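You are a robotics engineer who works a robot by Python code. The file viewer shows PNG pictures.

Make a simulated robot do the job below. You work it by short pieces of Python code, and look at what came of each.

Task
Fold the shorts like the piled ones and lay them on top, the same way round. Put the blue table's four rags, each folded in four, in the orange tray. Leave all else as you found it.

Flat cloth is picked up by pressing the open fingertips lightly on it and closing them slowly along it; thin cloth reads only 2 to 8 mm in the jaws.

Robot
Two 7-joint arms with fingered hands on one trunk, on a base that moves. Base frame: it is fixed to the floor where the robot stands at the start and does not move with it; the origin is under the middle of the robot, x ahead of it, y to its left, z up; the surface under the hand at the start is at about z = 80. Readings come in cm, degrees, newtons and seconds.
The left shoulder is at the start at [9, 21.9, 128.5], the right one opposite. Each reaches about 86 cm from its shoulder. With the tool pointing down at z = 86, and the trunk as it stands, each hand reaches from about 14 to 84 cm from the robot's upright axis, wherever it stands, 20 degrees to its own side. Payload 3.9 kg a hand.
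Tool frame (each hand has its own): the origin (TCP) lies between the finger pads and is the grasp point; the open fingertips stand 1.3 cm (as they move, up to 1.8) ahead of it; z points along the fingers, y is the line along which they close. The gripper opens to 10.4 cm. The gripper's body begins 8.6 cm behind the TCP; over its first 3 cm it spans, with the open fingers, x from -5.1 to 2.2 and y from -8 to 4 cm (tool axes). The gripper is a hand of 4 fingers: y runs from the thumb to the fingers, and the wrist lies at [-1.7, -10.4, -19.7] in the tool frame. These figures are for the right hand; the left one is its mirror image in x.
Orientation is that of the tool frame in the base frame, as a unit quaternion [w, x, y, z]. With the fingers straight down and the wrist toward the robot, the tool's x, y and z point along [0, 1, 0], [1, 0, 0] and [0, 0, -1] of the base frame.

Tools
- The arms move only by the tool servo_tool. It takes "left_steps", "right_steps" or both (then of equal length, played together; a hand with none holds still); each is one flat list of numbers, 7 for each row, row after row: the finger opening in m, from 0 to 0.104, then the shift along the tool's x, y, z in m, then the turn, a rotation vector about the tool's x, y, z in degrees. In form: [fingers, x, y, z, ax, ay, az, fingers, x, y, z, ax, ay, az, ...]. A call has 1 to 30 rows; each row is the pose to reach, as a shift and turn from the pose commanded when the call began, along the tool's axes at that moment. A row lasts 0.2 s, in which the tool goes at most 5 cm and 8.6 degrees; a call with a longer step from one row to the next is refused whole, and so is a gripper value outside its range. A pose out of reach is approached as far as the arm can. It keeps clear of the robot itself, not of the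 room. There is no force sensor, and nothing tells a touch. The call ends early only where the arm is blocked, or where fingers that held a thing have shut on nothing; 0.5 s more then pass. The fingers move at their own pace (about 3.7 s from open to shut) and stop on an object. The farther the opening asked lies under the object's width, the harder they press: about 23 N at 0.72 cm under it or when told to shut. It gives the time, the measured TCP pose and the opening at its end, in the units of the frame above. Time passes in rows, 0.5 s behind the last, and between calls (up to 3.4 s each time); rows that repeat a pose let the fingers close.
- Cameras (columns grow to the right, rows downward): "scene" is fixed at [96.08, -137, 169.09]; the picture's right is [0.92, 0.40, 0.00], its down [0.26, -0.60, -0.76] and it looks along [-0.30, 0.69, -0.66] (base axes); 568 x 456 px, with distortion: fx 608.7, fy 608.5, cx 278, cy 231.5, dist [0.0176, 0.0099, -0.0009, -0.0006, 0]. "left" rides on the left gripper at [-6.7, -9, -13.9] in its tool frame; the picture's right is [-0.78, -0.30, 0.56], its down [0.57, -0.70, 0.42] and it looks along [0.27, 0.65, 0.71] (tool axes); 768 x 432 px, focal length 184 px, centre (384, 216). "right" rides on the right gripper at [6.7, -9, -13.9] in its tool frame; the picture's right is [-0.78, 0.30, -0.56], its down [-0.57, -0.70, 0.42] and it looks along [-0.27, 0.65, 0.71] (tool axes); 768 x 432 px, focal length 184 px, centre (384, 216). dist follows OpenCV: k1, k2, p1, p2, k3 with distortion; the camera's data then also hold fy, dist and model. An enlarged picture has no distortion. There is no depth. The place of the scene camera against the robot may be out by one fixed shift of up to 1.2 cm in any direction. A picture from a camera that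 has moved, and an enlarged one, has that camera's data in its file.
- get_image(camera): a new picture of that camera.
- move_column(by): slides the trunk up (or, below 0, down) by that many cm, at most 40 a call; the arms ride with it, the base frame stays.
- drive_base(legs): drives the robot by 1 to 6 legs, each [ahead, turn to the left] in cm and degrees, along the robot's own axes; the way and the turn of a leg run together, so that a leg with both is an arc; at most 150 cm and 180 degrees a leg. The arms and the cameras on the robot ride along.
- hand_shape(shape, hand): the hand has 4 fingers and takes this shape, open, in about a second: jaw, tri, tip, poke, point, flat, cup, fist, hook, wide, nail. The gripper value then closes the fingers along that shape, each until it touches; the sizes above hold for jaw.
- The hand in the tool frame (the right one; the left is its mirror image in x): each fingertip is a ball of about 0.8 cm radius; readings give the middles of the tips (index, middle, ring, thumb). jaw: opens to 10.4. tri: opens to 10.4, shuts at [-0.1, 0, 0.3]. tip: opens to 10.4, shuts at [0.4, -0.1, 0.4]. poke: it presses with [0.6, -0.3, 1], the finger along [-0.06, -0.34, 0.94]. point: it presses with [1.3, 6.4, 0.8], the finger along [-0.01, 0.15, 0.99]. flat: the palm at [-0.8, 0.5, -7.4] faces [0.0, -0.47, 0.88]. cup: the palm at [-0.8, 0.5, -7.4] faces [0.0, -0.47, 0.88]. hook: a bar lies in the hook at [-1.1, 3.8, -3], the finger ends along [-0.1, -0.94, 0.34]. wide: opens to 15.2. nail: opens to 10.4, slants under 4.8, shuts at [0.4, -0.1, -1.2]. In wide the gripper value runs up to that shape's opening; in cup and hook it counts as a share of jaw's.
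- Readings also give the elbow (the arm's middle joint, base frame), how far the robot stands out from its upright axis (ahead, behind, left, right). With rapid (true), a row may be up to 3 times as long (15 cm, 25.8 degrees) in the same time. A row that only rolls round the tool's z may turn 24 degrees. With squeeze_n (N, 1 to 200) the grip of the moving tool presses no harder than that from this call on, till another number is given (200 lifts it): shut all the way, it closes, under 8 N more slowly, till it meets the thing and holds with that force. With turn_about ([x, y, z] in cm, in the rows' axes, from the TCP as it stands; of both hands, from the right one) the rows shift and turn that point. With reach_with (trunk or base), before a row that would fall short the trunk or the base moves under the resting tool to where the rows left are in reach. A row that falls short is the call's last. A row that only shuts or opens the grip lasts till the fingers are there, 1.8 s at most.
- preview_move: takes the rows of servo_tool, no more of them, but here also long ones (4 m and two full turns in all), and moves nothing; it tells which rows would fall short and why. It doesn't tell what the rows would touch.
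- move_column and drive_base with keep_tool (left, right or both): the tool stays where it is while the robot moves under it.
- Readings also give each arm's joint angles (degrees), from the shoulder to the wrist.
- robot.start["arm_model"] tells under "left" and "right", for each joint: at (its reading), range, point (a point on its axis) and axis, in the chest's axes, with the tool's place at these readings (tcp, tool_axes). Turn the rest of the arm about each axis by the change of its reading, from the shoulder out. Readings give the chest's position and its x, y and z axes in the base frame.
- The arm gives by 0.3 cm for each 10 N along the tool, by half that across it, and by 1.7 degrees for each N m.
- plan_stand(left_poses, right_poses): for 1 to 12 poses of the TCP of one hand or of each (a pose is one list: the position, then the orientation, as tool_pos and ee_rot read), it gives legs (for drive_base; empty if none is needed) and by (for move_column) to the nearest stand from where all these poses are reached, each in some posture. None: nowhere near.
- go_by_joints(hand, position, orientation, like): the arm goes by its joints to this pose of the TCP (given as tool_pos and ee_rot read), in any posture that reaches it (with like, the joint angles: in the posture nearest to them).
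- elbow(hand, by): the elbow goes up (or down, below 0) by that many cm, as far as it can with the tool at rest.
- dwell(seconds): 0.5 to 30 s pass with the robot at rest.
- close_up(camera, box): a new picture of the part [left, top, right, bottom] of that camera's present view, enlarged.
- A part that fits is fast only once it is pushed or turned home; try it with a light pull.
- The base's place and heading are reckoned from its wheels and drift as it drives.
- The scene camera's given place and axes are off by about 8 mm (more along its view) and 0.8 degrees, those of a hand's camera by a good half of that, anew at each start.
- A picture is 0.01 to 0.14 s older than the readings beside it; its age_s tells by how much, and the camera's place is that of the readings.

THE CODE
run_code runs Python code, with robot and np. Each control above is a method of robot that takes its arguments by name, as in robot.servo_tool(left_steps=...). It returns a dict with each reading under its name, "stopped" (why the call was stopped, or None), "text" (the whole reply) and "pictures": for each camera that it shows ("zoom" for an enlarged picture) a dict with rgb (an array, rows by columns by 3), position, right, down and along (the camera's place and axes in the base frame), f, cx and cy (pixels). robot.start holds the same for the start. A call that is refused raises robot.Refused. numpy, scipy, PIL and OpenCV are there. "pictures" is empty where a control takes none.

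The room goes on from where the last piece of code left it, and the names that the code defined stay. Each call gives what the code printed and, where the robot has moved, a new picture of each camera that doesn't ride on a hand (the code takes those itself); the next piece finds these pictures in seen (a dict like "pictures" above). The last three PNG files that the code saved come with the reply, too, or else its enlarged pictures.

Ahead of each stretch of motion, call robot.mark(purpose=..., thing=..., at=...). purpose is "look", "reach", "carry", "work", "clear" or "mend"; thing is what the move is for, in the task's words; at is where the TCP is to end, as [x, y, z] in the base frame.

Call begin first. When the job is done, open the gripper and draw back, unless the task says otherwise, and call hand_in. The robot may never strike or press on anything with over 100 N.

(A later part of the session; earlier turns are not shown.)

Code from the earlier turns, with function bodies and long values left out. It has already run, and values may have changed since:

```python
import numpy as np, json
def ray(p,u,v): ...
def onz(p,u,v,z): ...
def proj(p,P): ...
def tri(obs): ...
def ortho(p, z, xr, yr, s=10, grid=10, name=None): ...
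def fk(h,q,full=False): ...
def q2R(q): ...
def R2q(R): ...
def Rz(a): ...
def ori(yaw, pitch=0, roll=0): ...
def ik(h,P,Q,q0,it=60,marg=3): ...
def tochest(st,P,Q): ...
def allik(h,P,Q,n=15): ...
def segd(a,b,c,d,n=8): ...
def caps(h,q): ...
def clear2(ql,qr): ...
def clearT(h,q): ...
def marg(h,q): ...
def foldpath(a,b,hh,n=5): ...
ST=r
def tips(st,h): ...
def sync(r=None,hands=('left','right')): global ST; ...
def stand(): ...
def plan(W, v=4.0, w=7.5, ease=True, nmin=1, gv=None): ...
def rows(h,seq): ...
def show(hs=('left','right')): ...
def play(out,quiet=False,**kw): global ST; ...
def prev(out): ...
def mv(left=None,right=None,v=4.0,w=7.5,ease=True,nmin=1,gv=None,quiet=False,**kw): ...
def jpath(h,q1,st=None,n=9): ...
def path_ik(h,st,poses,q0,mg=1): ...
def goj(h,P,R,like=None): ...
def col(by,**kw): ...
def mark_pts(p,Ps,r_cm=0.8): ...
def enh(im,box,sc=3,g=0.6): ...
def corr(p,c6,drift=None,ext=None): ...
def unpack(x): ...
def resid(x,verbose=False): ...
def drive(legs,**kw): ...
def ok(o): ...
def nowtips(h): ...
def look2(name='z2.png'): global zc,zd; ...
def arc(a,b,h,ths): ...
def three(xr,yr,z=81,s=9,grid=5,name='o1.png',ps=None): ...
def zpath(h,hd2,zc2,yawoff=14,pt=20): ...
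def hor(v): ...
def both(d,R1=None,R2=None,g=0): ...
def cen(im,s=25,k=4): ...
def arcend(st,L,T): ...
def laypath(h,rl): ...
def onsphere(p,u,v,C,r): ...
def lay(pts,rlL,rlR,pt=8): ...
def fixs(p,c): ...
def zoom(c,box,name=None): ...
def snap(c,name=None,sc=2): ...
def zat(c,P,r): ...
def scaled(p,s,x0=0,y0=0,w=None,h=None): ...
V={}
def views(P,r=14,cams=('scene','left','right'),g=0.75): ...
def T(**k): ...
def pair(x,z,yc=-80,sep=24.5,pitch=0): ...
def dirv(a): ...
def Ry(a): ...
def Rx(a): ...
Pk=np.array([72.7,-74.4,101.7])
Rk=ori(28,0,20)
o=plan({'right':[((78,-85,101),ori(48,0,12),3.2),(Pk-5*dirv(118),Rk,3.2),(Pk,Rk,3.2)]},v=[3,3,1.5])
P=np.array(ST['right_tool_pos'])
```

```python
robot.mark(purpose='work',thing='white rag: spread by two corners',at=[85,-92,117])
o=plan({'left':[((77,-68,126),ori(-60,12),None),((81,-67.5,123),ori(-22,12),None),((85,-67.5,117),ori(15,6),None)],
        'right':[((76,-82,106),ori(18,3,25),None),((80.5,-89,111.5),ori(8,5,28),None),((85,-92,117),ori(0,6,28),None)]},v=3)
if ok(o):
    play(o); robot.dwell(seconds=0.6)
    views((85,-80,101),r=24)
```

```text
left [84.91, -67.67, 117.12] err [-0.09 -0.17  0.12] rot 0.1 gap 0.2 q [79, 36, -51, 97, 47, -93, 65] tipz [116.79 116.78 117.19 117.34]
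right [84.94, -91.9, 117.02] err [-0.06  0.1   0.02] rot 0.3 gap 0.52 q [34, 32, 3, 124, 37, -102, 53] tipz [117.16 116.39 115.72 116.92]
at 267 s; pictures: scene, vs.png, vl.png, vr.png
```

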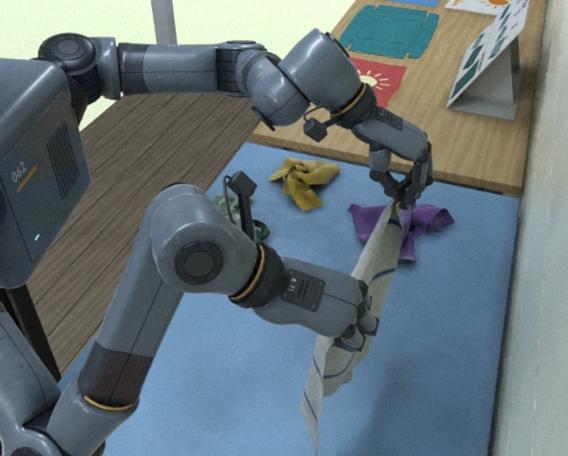

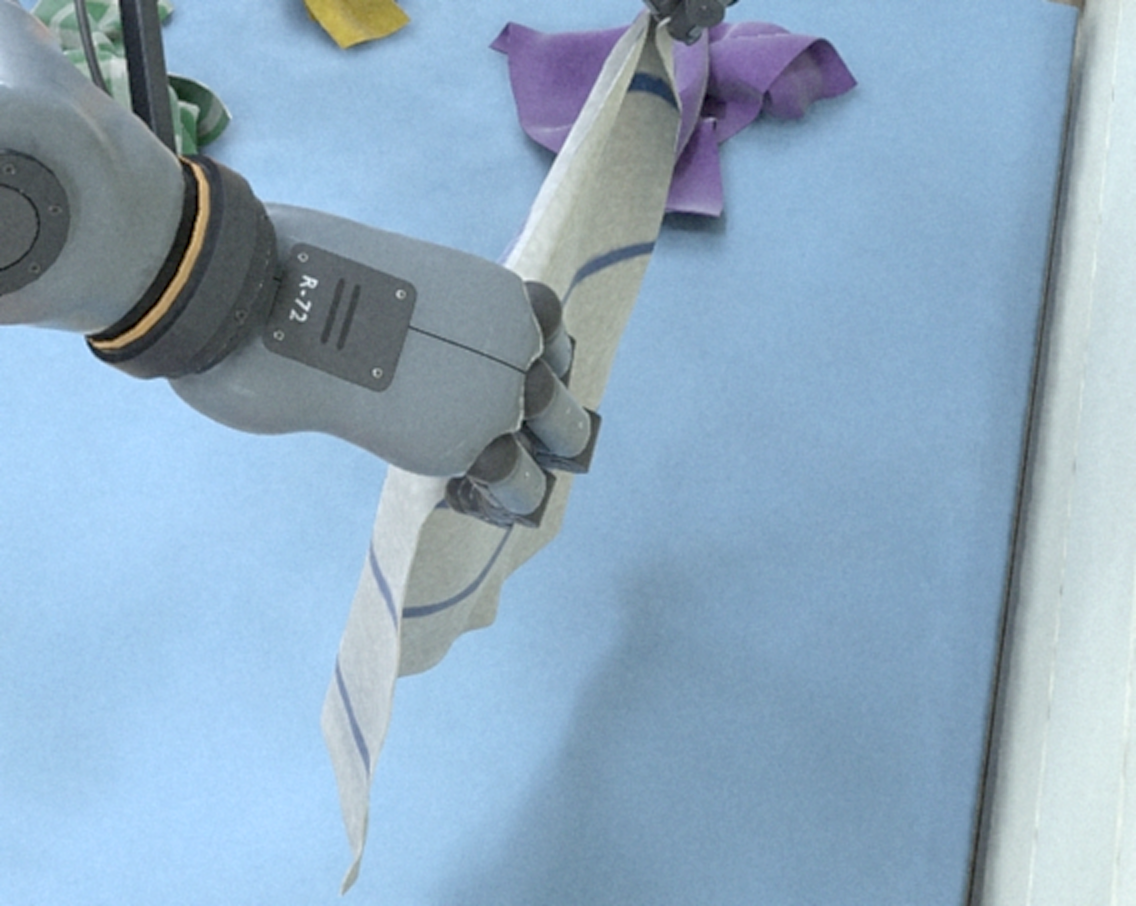

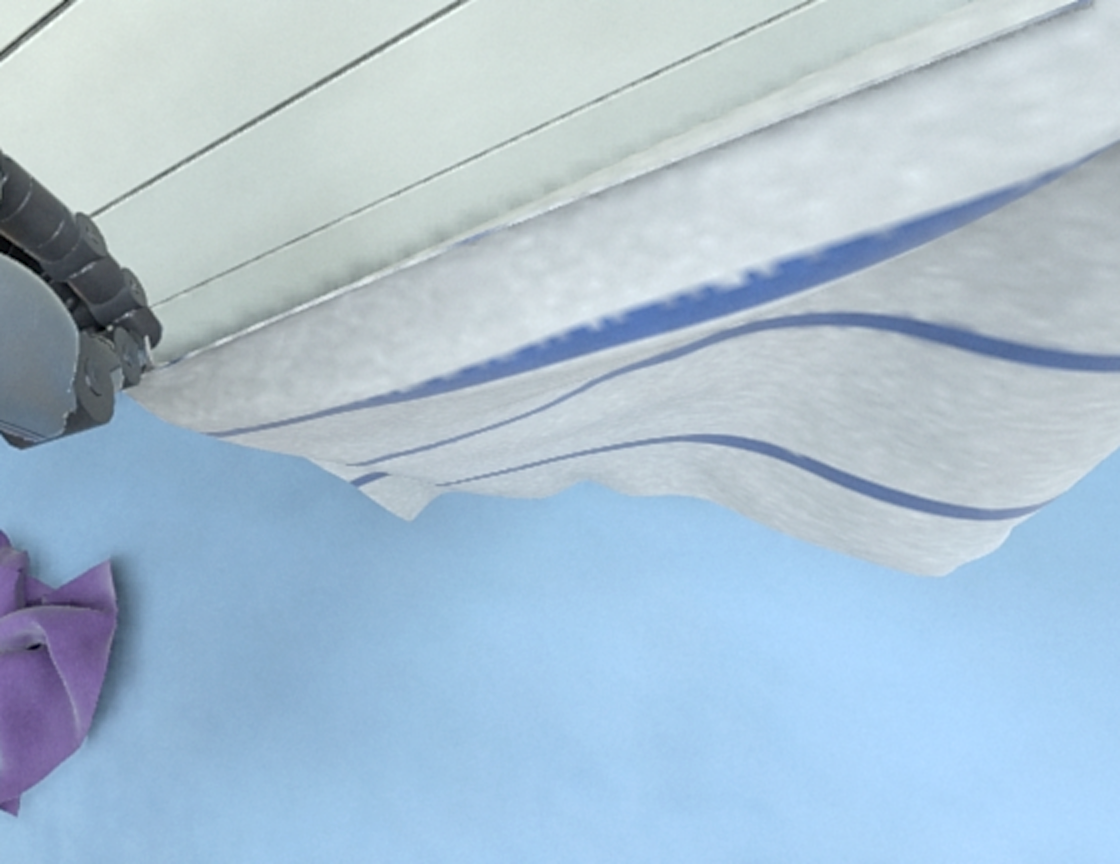

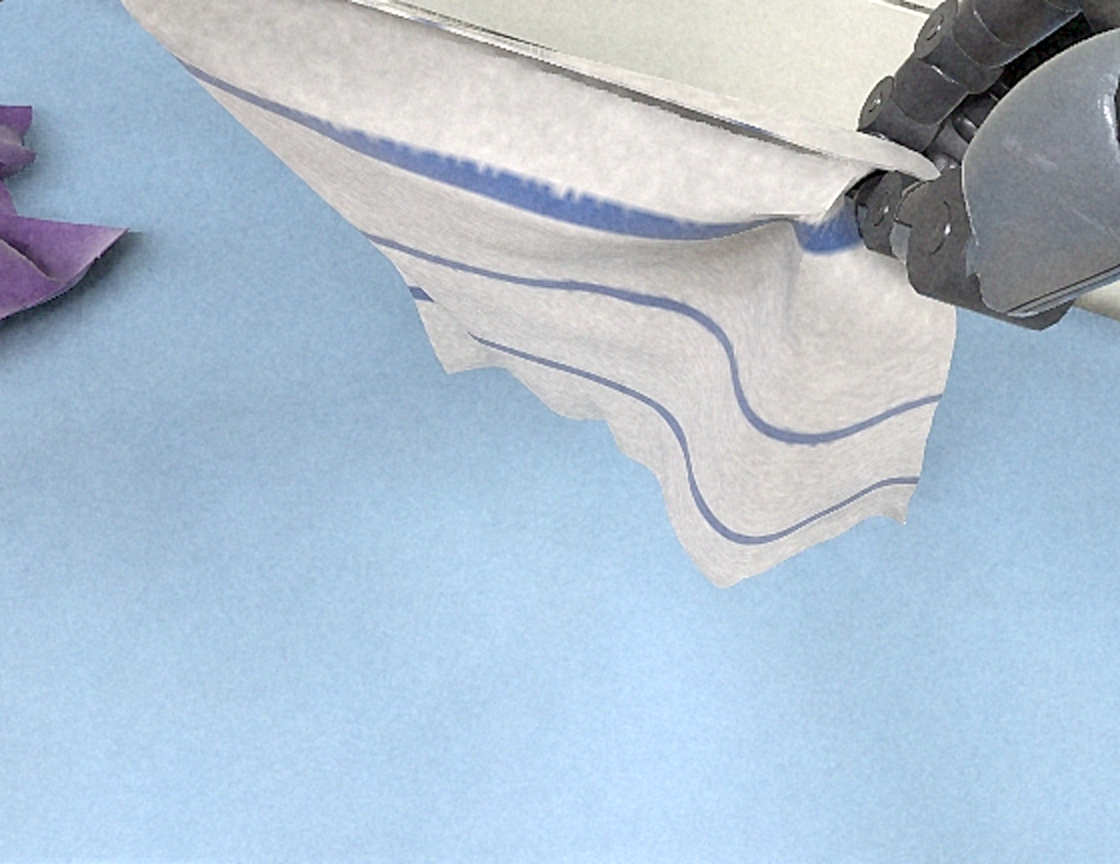

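```python
L6=snap('left','l.png');R6=snap('right','r.png'); look2()
```

```text
at 271 s; pictures: l.png, r.png, z2.png
```

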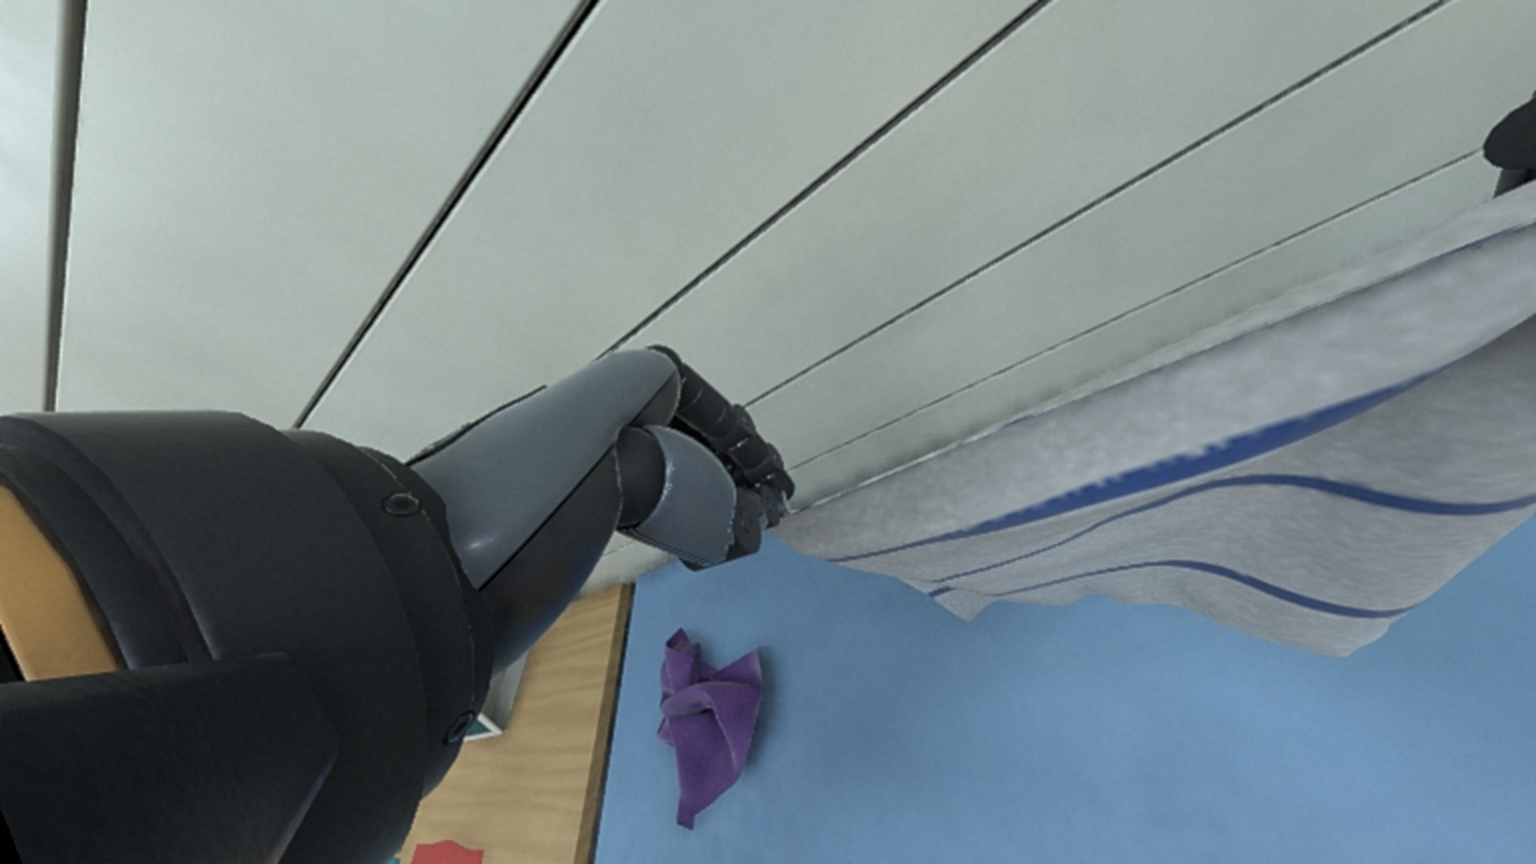

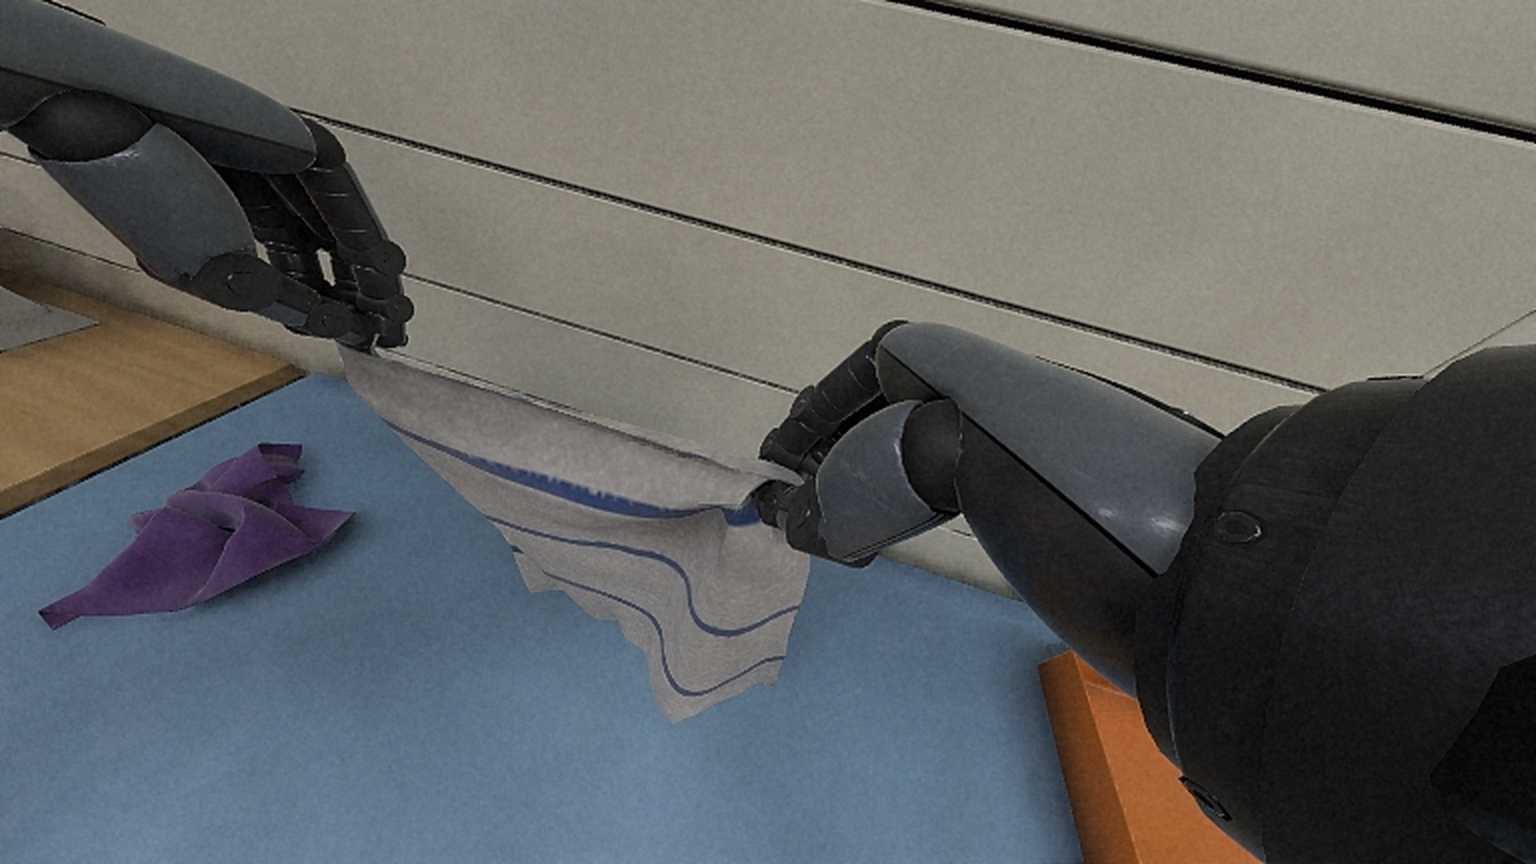

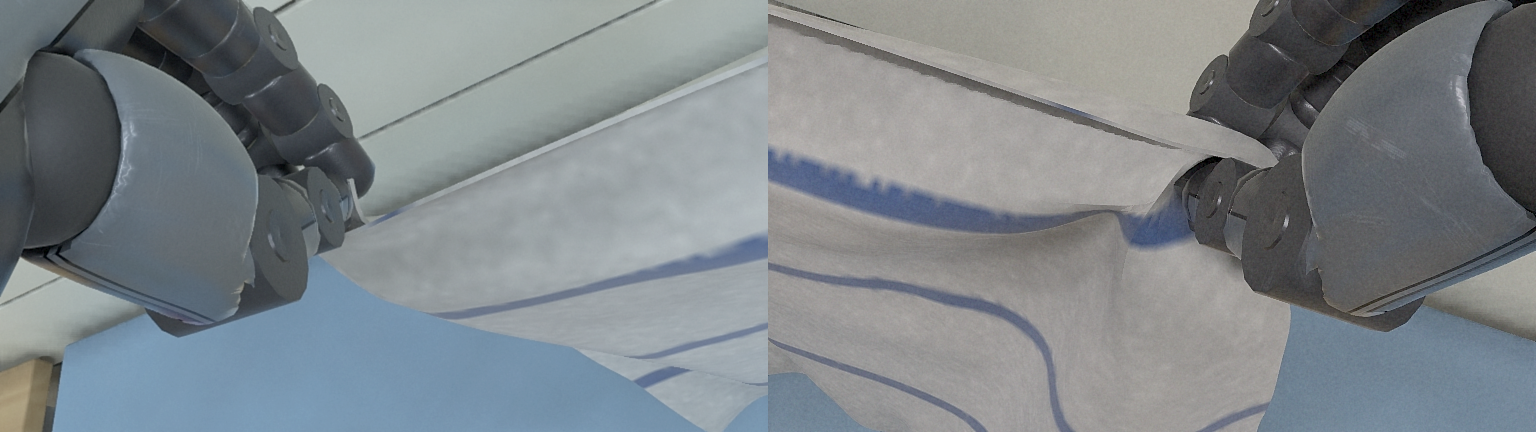

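```python
T(l=(410,520),r=(446,373)); T(l=(940,576),r=(724,587)); T(s=(344,895),r=(905,522)); T(s=(322,722),r=(724,587));T(l=(940,576),s=(322,722))
```

```text
[ 84.2 -70.6  88.9] [0.49 0.49]
[ 79.5 -89.8  91.3] [0.96 0.96]
[ 84.  -97.6  95. ] [0.94 0.94]
[ 79.7 -90.4  93.8] [0.45 0.45]
[ 78.7 -89.4  91.6] [0.15 0.15]
at 271 s; pictures: none, as the robot has not moved
```

```python
o=plan({'left':[((90,-67.5,113),ori(25,6),None)],'right':[((90,-92,113),ori(0,4,60),None)]},v=2.5)
if ok(o):
    robot.mark(purpose='work',thing='white rag: lay it out flat',at=[60,-92,84.5])
    play(o)
    L6=snap('left','l.png');R6=snap('right','r.png'); views((90,-80,98),r=22,cams=('scene',))
```

```text
left [89.94, -67.7, 113.05] err [-0.06 -0.2   0.05] rot 0.3 gap 0.16 q [81, 28, -57, 82, 41, -90, 71] tipz [112.73 112.71 113.12 113.27]
right [89.88, -91.87, 112.98] err [-0.12  0.13 -0.02] rot 0.2 gap 0.52 q [25, 18, 18, 114, 50, -80, 46] tipz [113.5  111.99 110.48 112.85]
at 274 s; pictures: scene, l.png, r.png, vs.png
```

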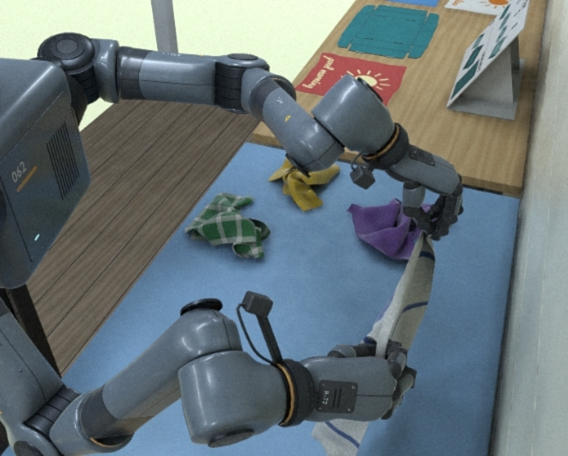

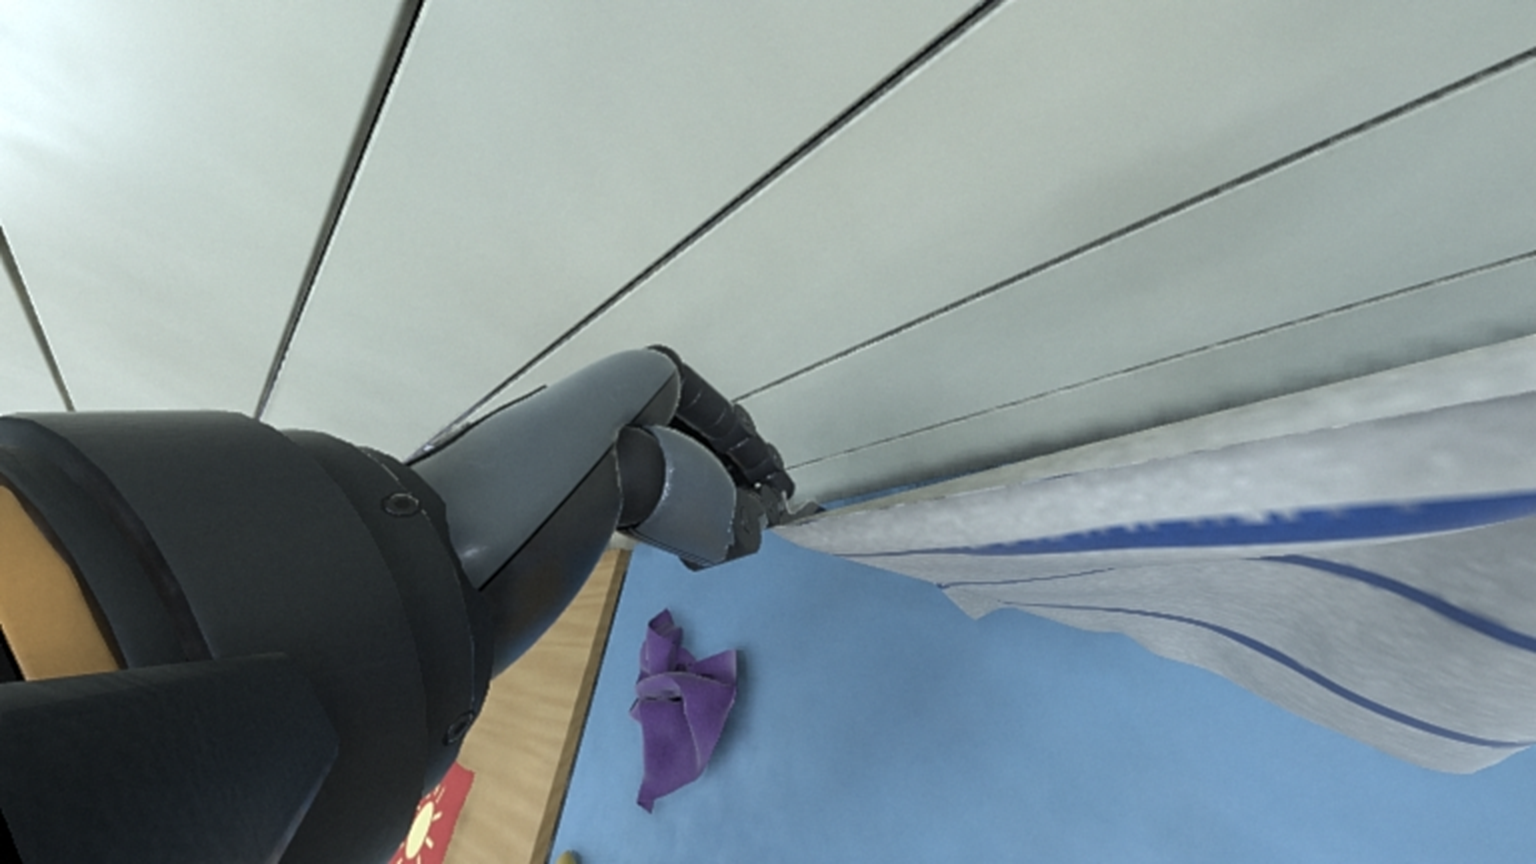

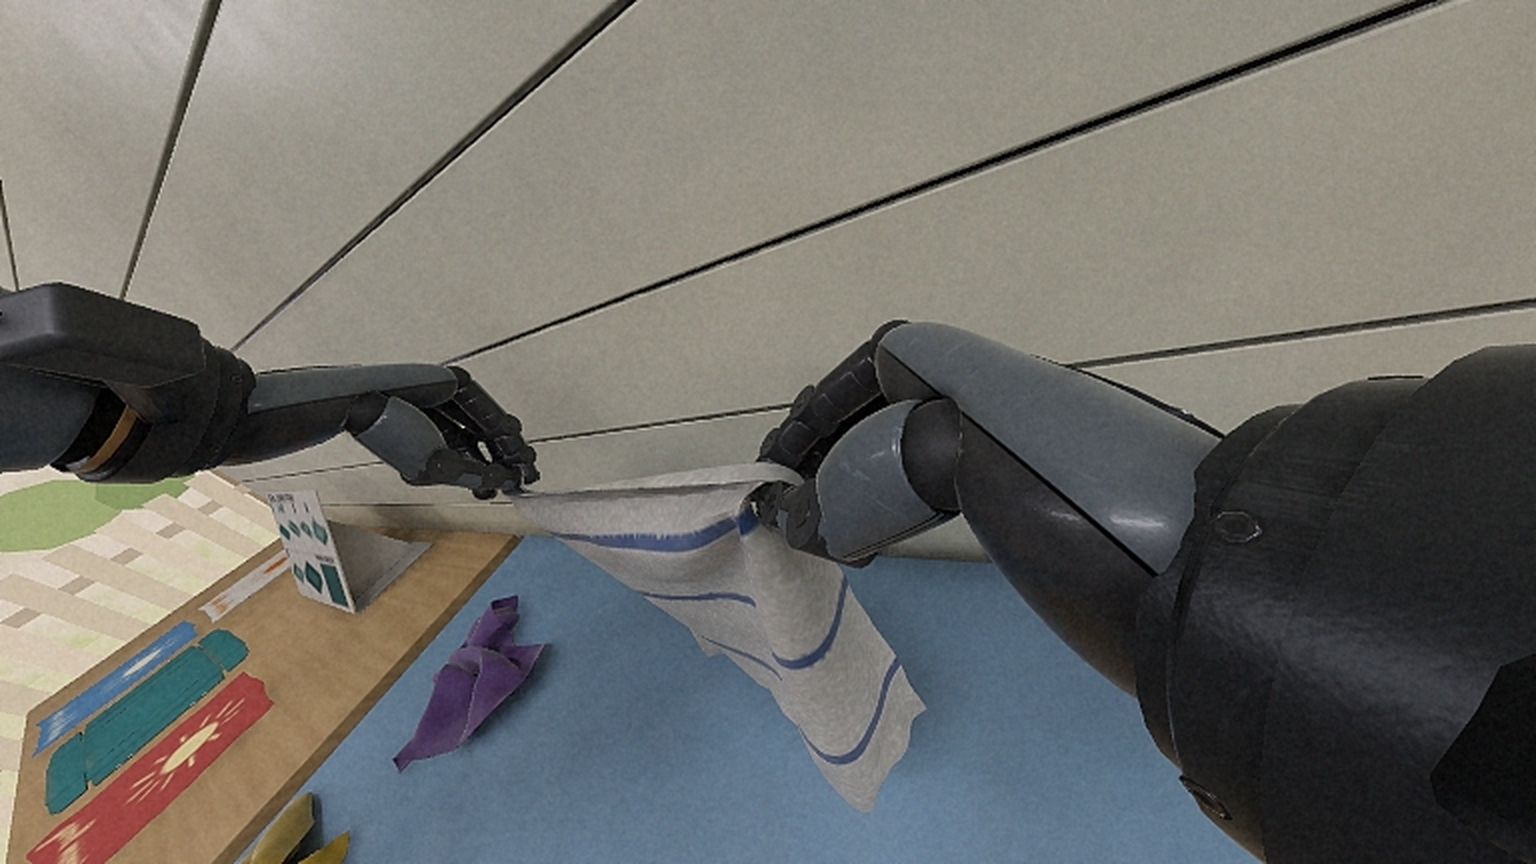

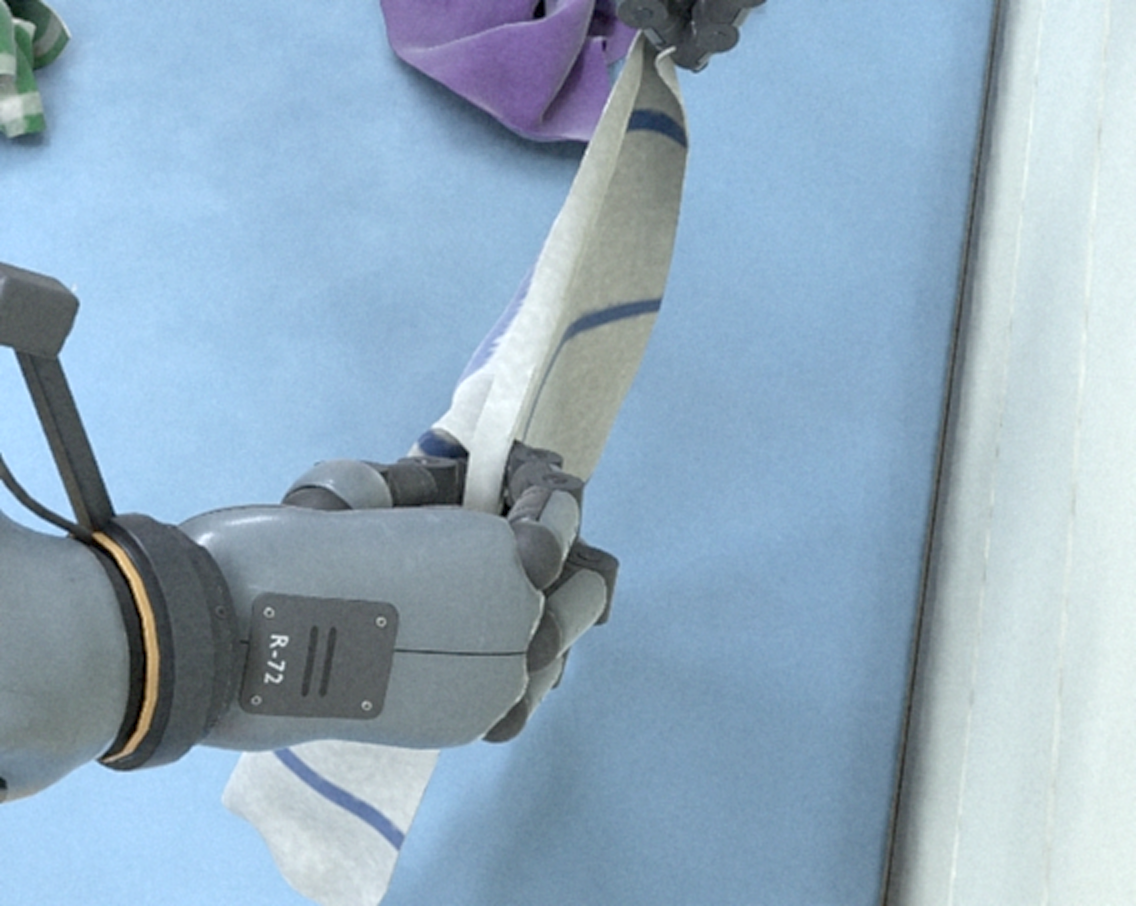

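```python
o=plan({'left':[((90,-67.5,113),ori(12,4,-18),None)],'right':[((90,-92.3,113),ori(0,4,-18),None)]},v=2.5,w=8)
if ok(o):
    play(o)
    L6=snap('left','l.png');R6=snap('right','r.png'); views((90,-80,98),r=22,cams=('scene',))
```

```text
left [89.92, -67.55, 113.05] err [-0.08 -0.05  0.05] rot 0.4 gap 0.16 q [71, 36, -47, 89, 52, -73, 61] tipz [113.03 112.34 112.17 113.24]
right [89.93, -92.34, 113.11] err [-0.07 -0.04  0.11] rot 0.2 gap 0.52 q [54, 40, -29, 103, 20, -113, 42] tipz [112.64 113.26 114.07 113.11]
at 278 s; pictures: scene, l.png, r.png, vs.png
```

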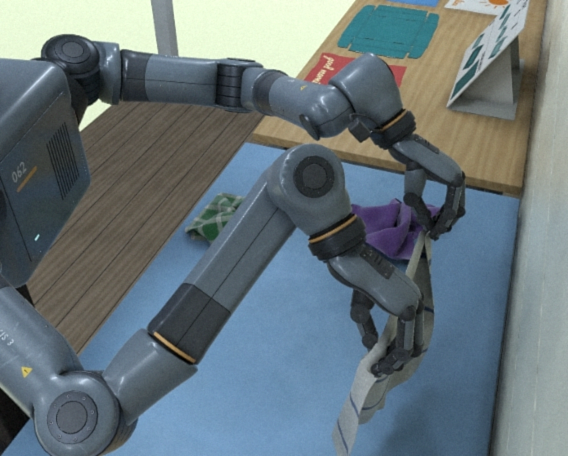

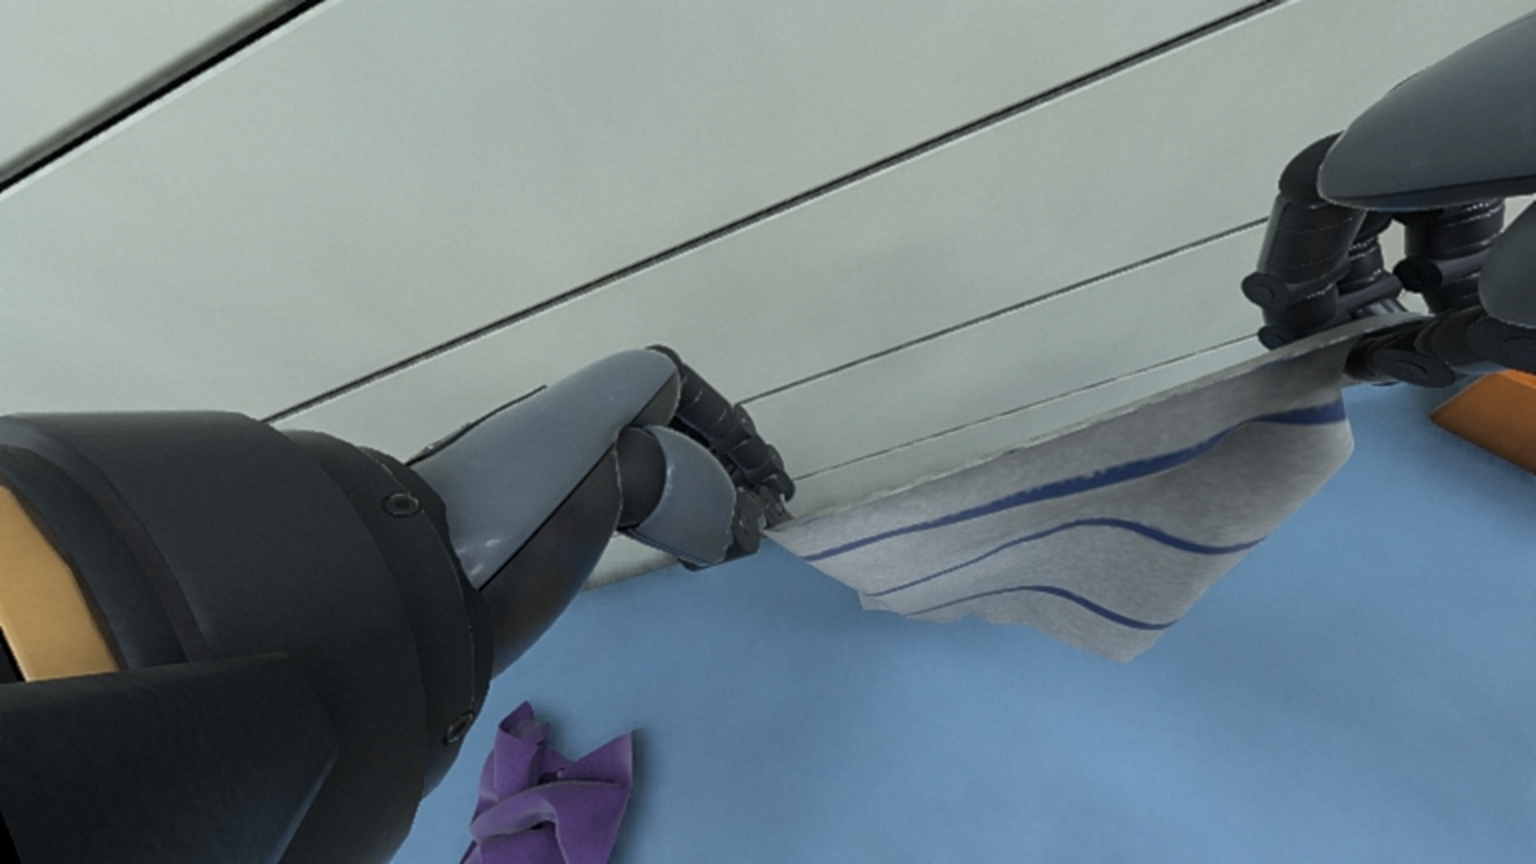

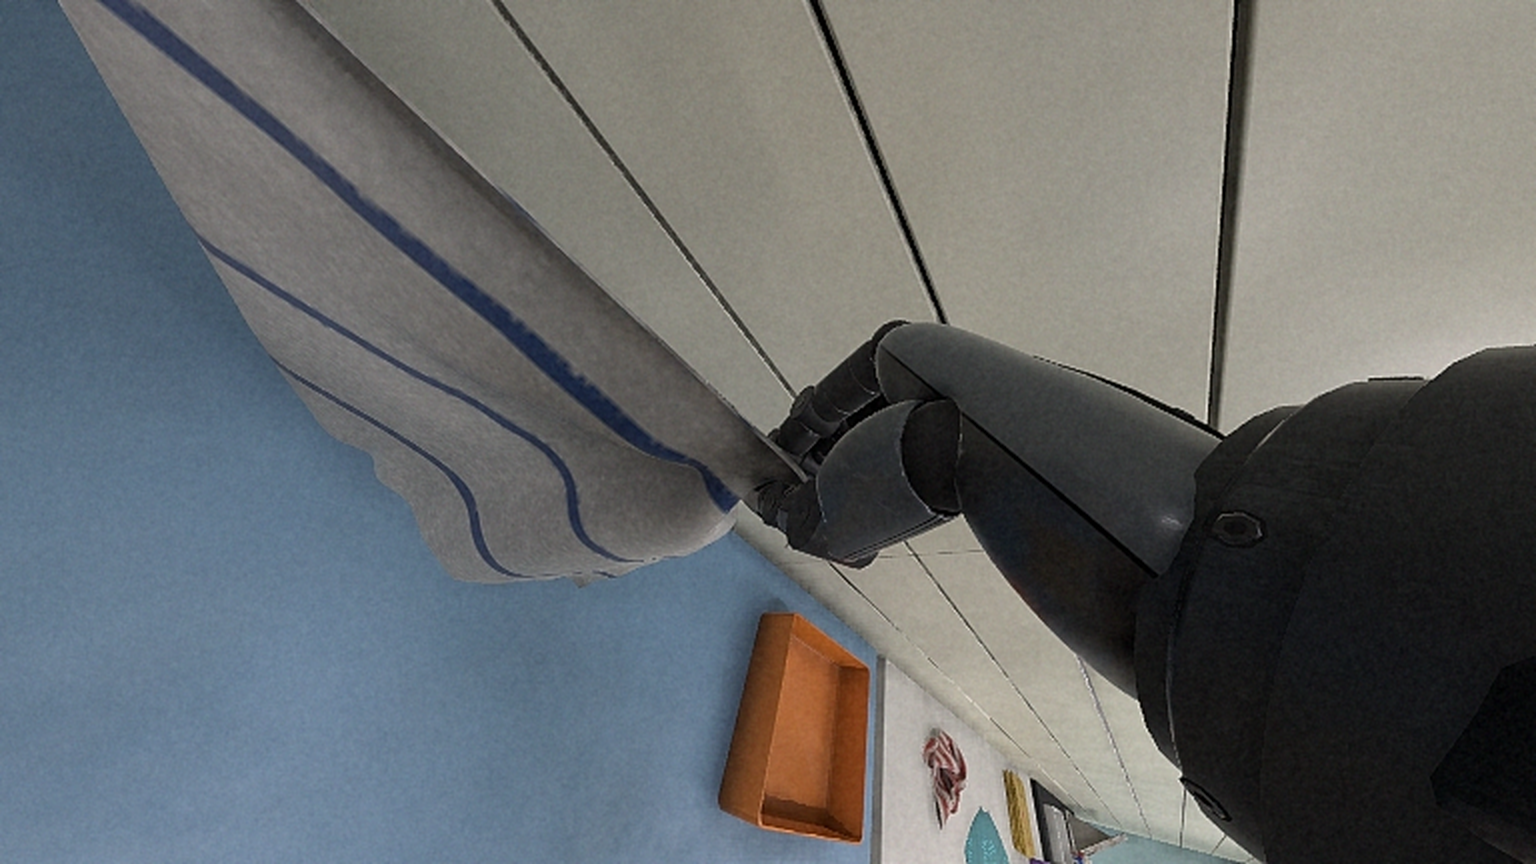

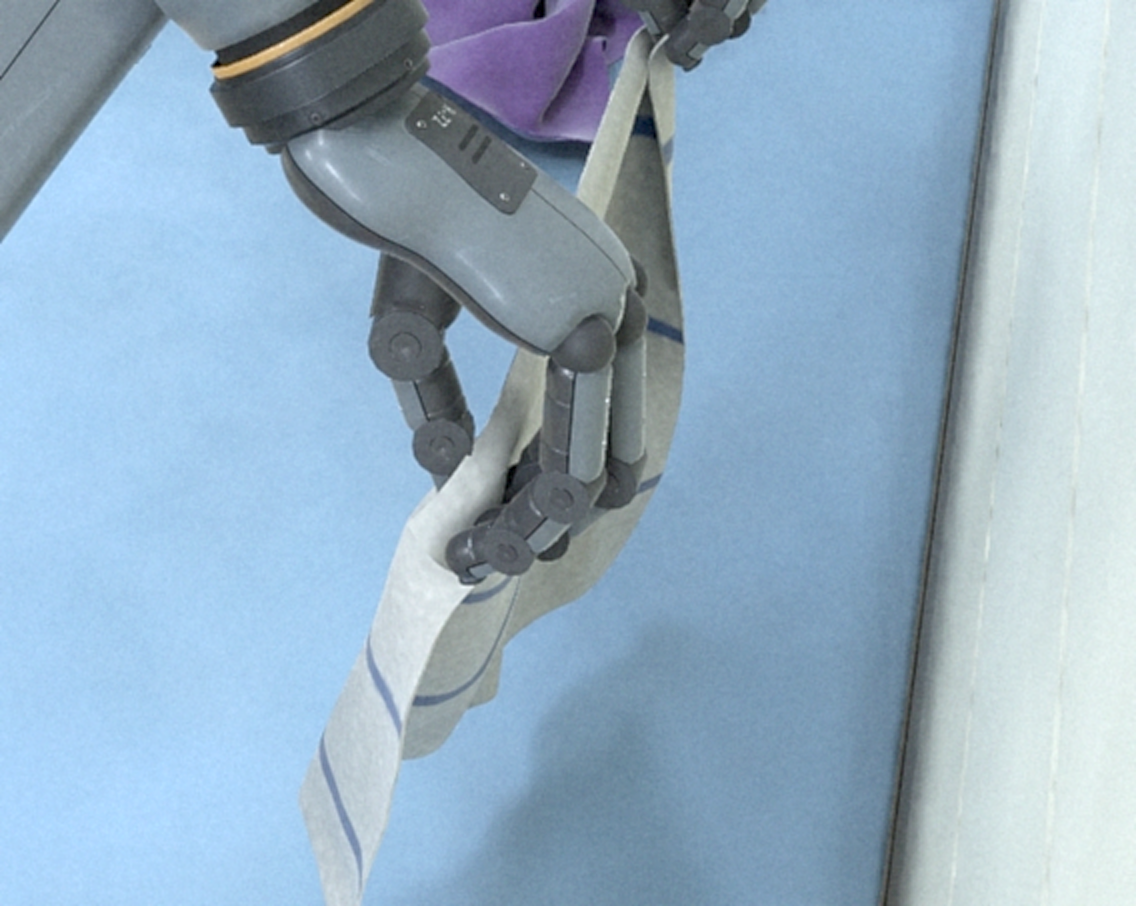

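```python
W=[(87,110.2,4),(80,105.5,2),(70,95,-4),(62.5,86.5,-12),(59.5,83.5,-16)]
ys=[0,-0.5,-1.5,-2,-2]
o=plan({'left':[((x,-67.4+dy,z),ori(10,p,-12),None) for (x,z,p),dy in zip(W,ys)],'right':[((x,-92.4+dy,z),ori(2,p,r),None) for (x,z,p),dy,r in zip(W,ys,(-18,-18,-14,-8,-6))]},v=2.5)
if ok(o):
    play(o)
    S6=snap('scene','s.png');L6=snap('left','l.png');R6=snap('right')
    three((50,95),(-104,-60),z=80.4,s=11)
```

```text
left [59.35, -69.5, 83.59] err [-0.15 -0.1   0.09] rot 0.4 gap 0.16 q [27, 54, -63, 133, 29, -73, 79] tipz [83.15 82.7  82.87 83.68]
right [59.31, -94.36, 83.58] err [-0.19  0.04  0.08] rot 0.3 gap 0.52 q [-3, 52, -46, 144, 9, -97, 72] tipz [82.98 83.15 83.7  83.63]
at 284 s; pictures: scene, s.png, l.png, o1.png
```

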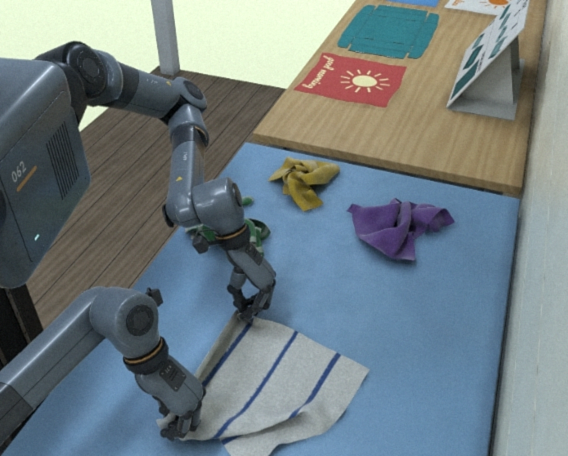

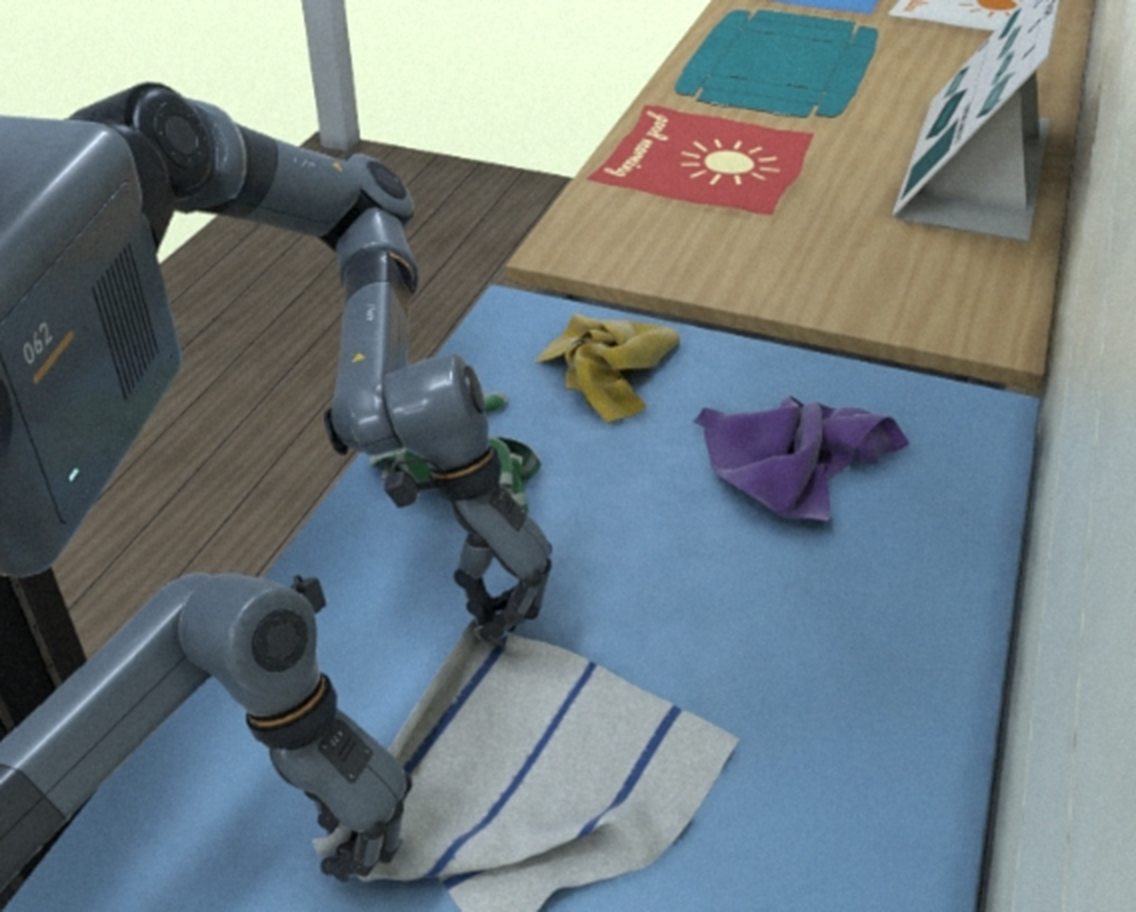

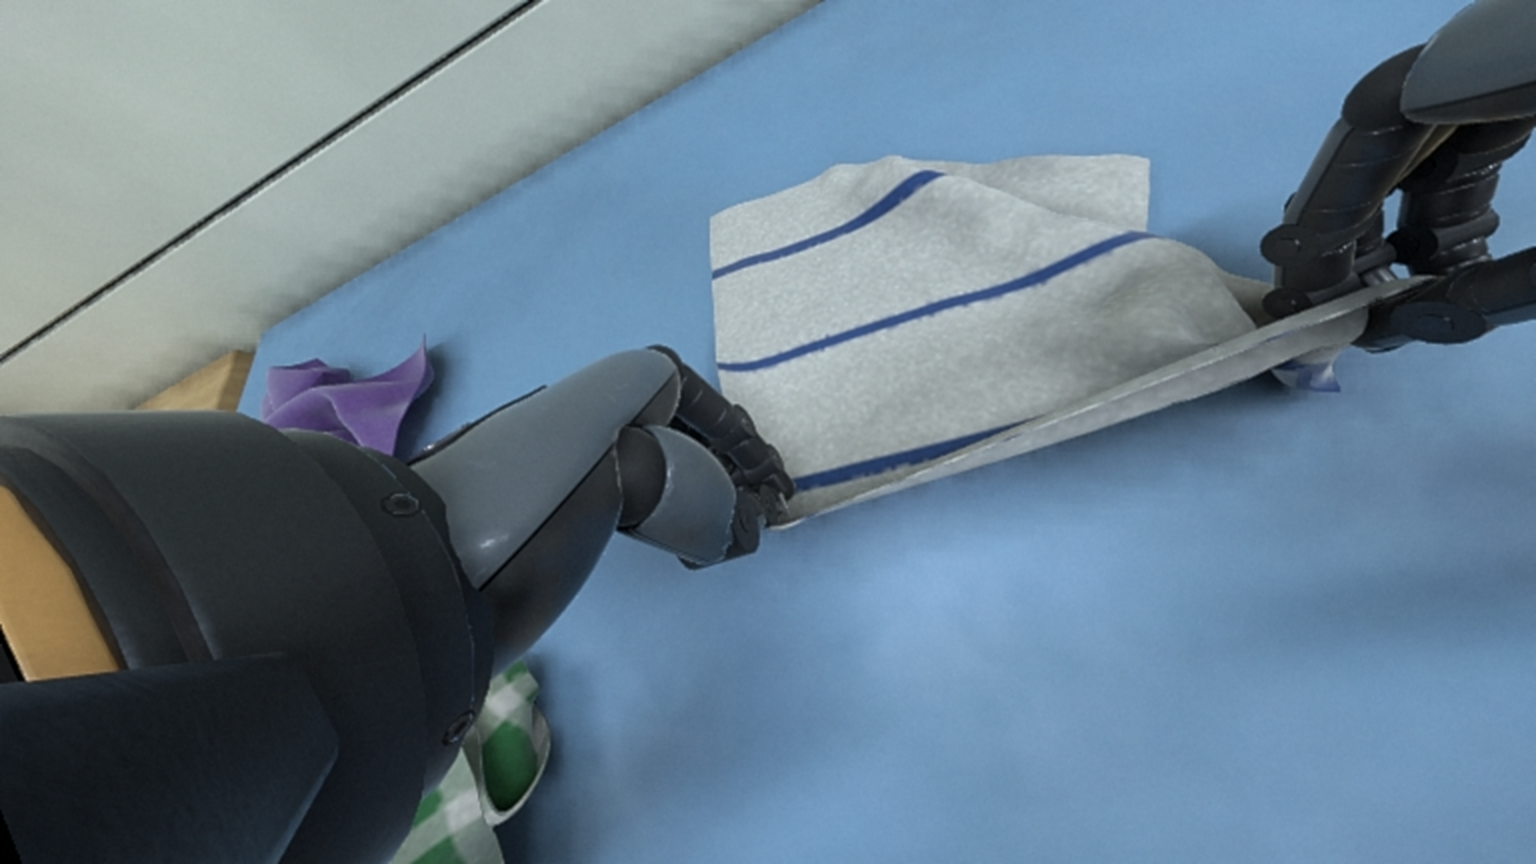

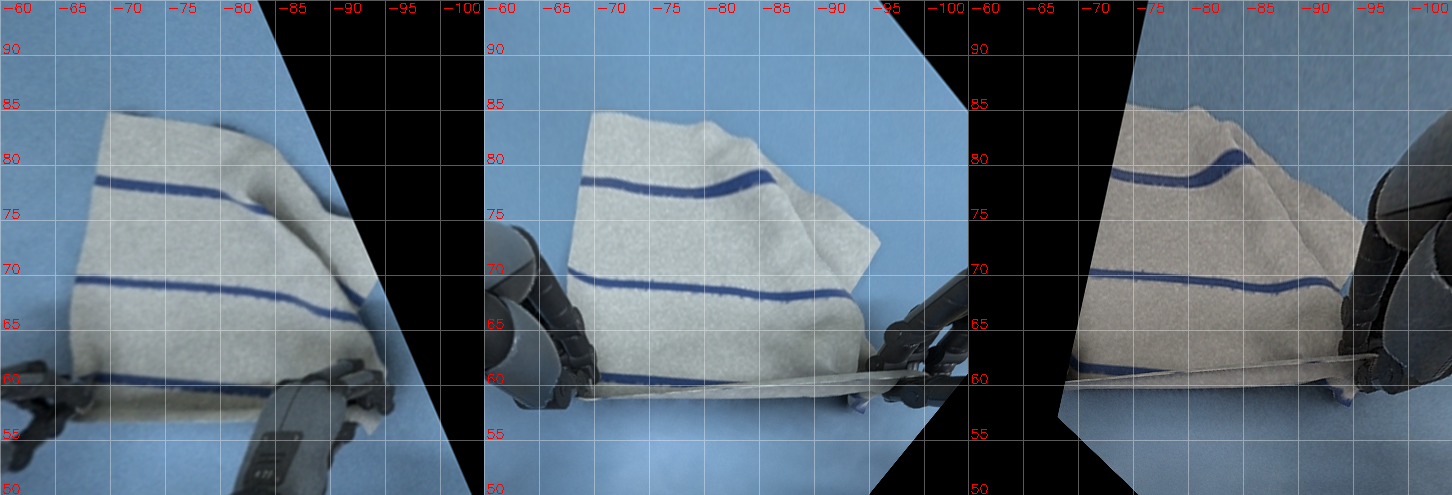

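```python
robot.mark(purpose='reach',thing='white rag: far corners',at=[70,-95,89])
o=plan({'left':[((59,-69.2,83.2),ori(8,-19,-6),2.2),((55.5,-68.5,83.2),ori(5,-28,0),2.8),((57,-68,88),ori(0,-22,0),3),((72,-67,90),ori(-8,-5,0),3.4)],
        'right':[((59,-94.6,83.3),ori(2,-20,-4),2.2),((55.8,-95.2,83.4),ori(2,-31,-2),2.8),((58,-96,87.5),ori(2,-28,0),3),((68,-98,90),ori(-8,-8,0),3.4)]},v=[1.2,1.5,2.5,4],gv=0.6)
if ok(o):
    play(o)
    S6=snap('scene','s.png');L6=snap('left');R6=snap('right','r.png')
    three((50,95),(-104,-60),z=80.4,s=11)
```

```text
right hand would fall short: row 9 (row 9: joint 4, 6 at its end (1 is at the shoulder); short by 0.3 cm and 0.0 degrees; another posture of the arm reaches the last pose; with reach_with the robot looks for a place from which the rows are in reach)
at 284 s; pictures: scene
```

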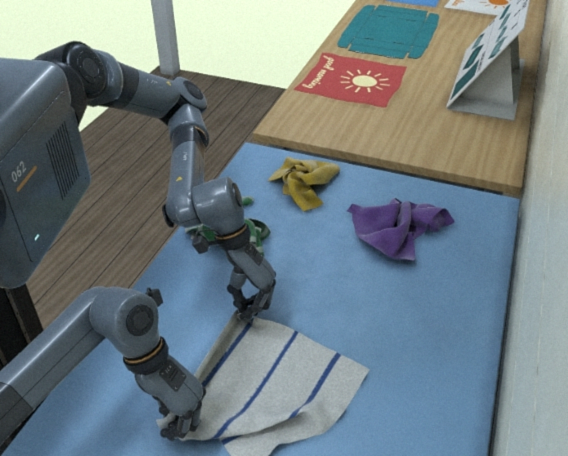

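```python
for (xa,xb,pb,yb) in [(56,58.5,-26,-95),(56.3,59.3,-25,-94),(56.8,60,-24,-94)]:
    o=plan({'left':[((59,-69.2,83.2),ori(8,-19,-6),2.2),((55.5,-68.5,83.2),ori(5,-28,0),2.8),((57,-68,88),ori(0,-22,0),3),((72,-67,90),ori(-8,-5,0),3.4)],
        'right':[((59,-94.6,83.3),ori(2,-20,-4),2.2),((xa,-94.8,83.4),ori(2,-30,-2),2.8),((xb,yb,86.8),ori(2,pb,0),3),((69,-97,90),ori(-8,-8,0),3.4)]},v=[1.2,1.5,2.5,4],gv=0.6)
    if ok(o): break
else: raise SystemExit
play(o)
S6=snap('scene','s.png');L6=snap('left');R6=snap('right','r.png')
three((50,95),(-104,-60),z=80.4,s=11)
```

```text
left [71.95, -67.04, 90.07] err [-0.05 -0.04  0.07] rot 0.4 gap 3.2 q [45, 49, -61, 119, 38, -71, 53] tipz [89.47 89.37 89.83 89.97]
right [68.9, -97.04, 90.07] err [-0.1  -0.04  0.07] rot 0.2 gap 3.32 q [-6, 25, -20, 138, 0, -104, 50] tipz [89.36 89.25 89.6  90.06]
at 288 s; pictures: scene, s.png, r.png, o1.png
```

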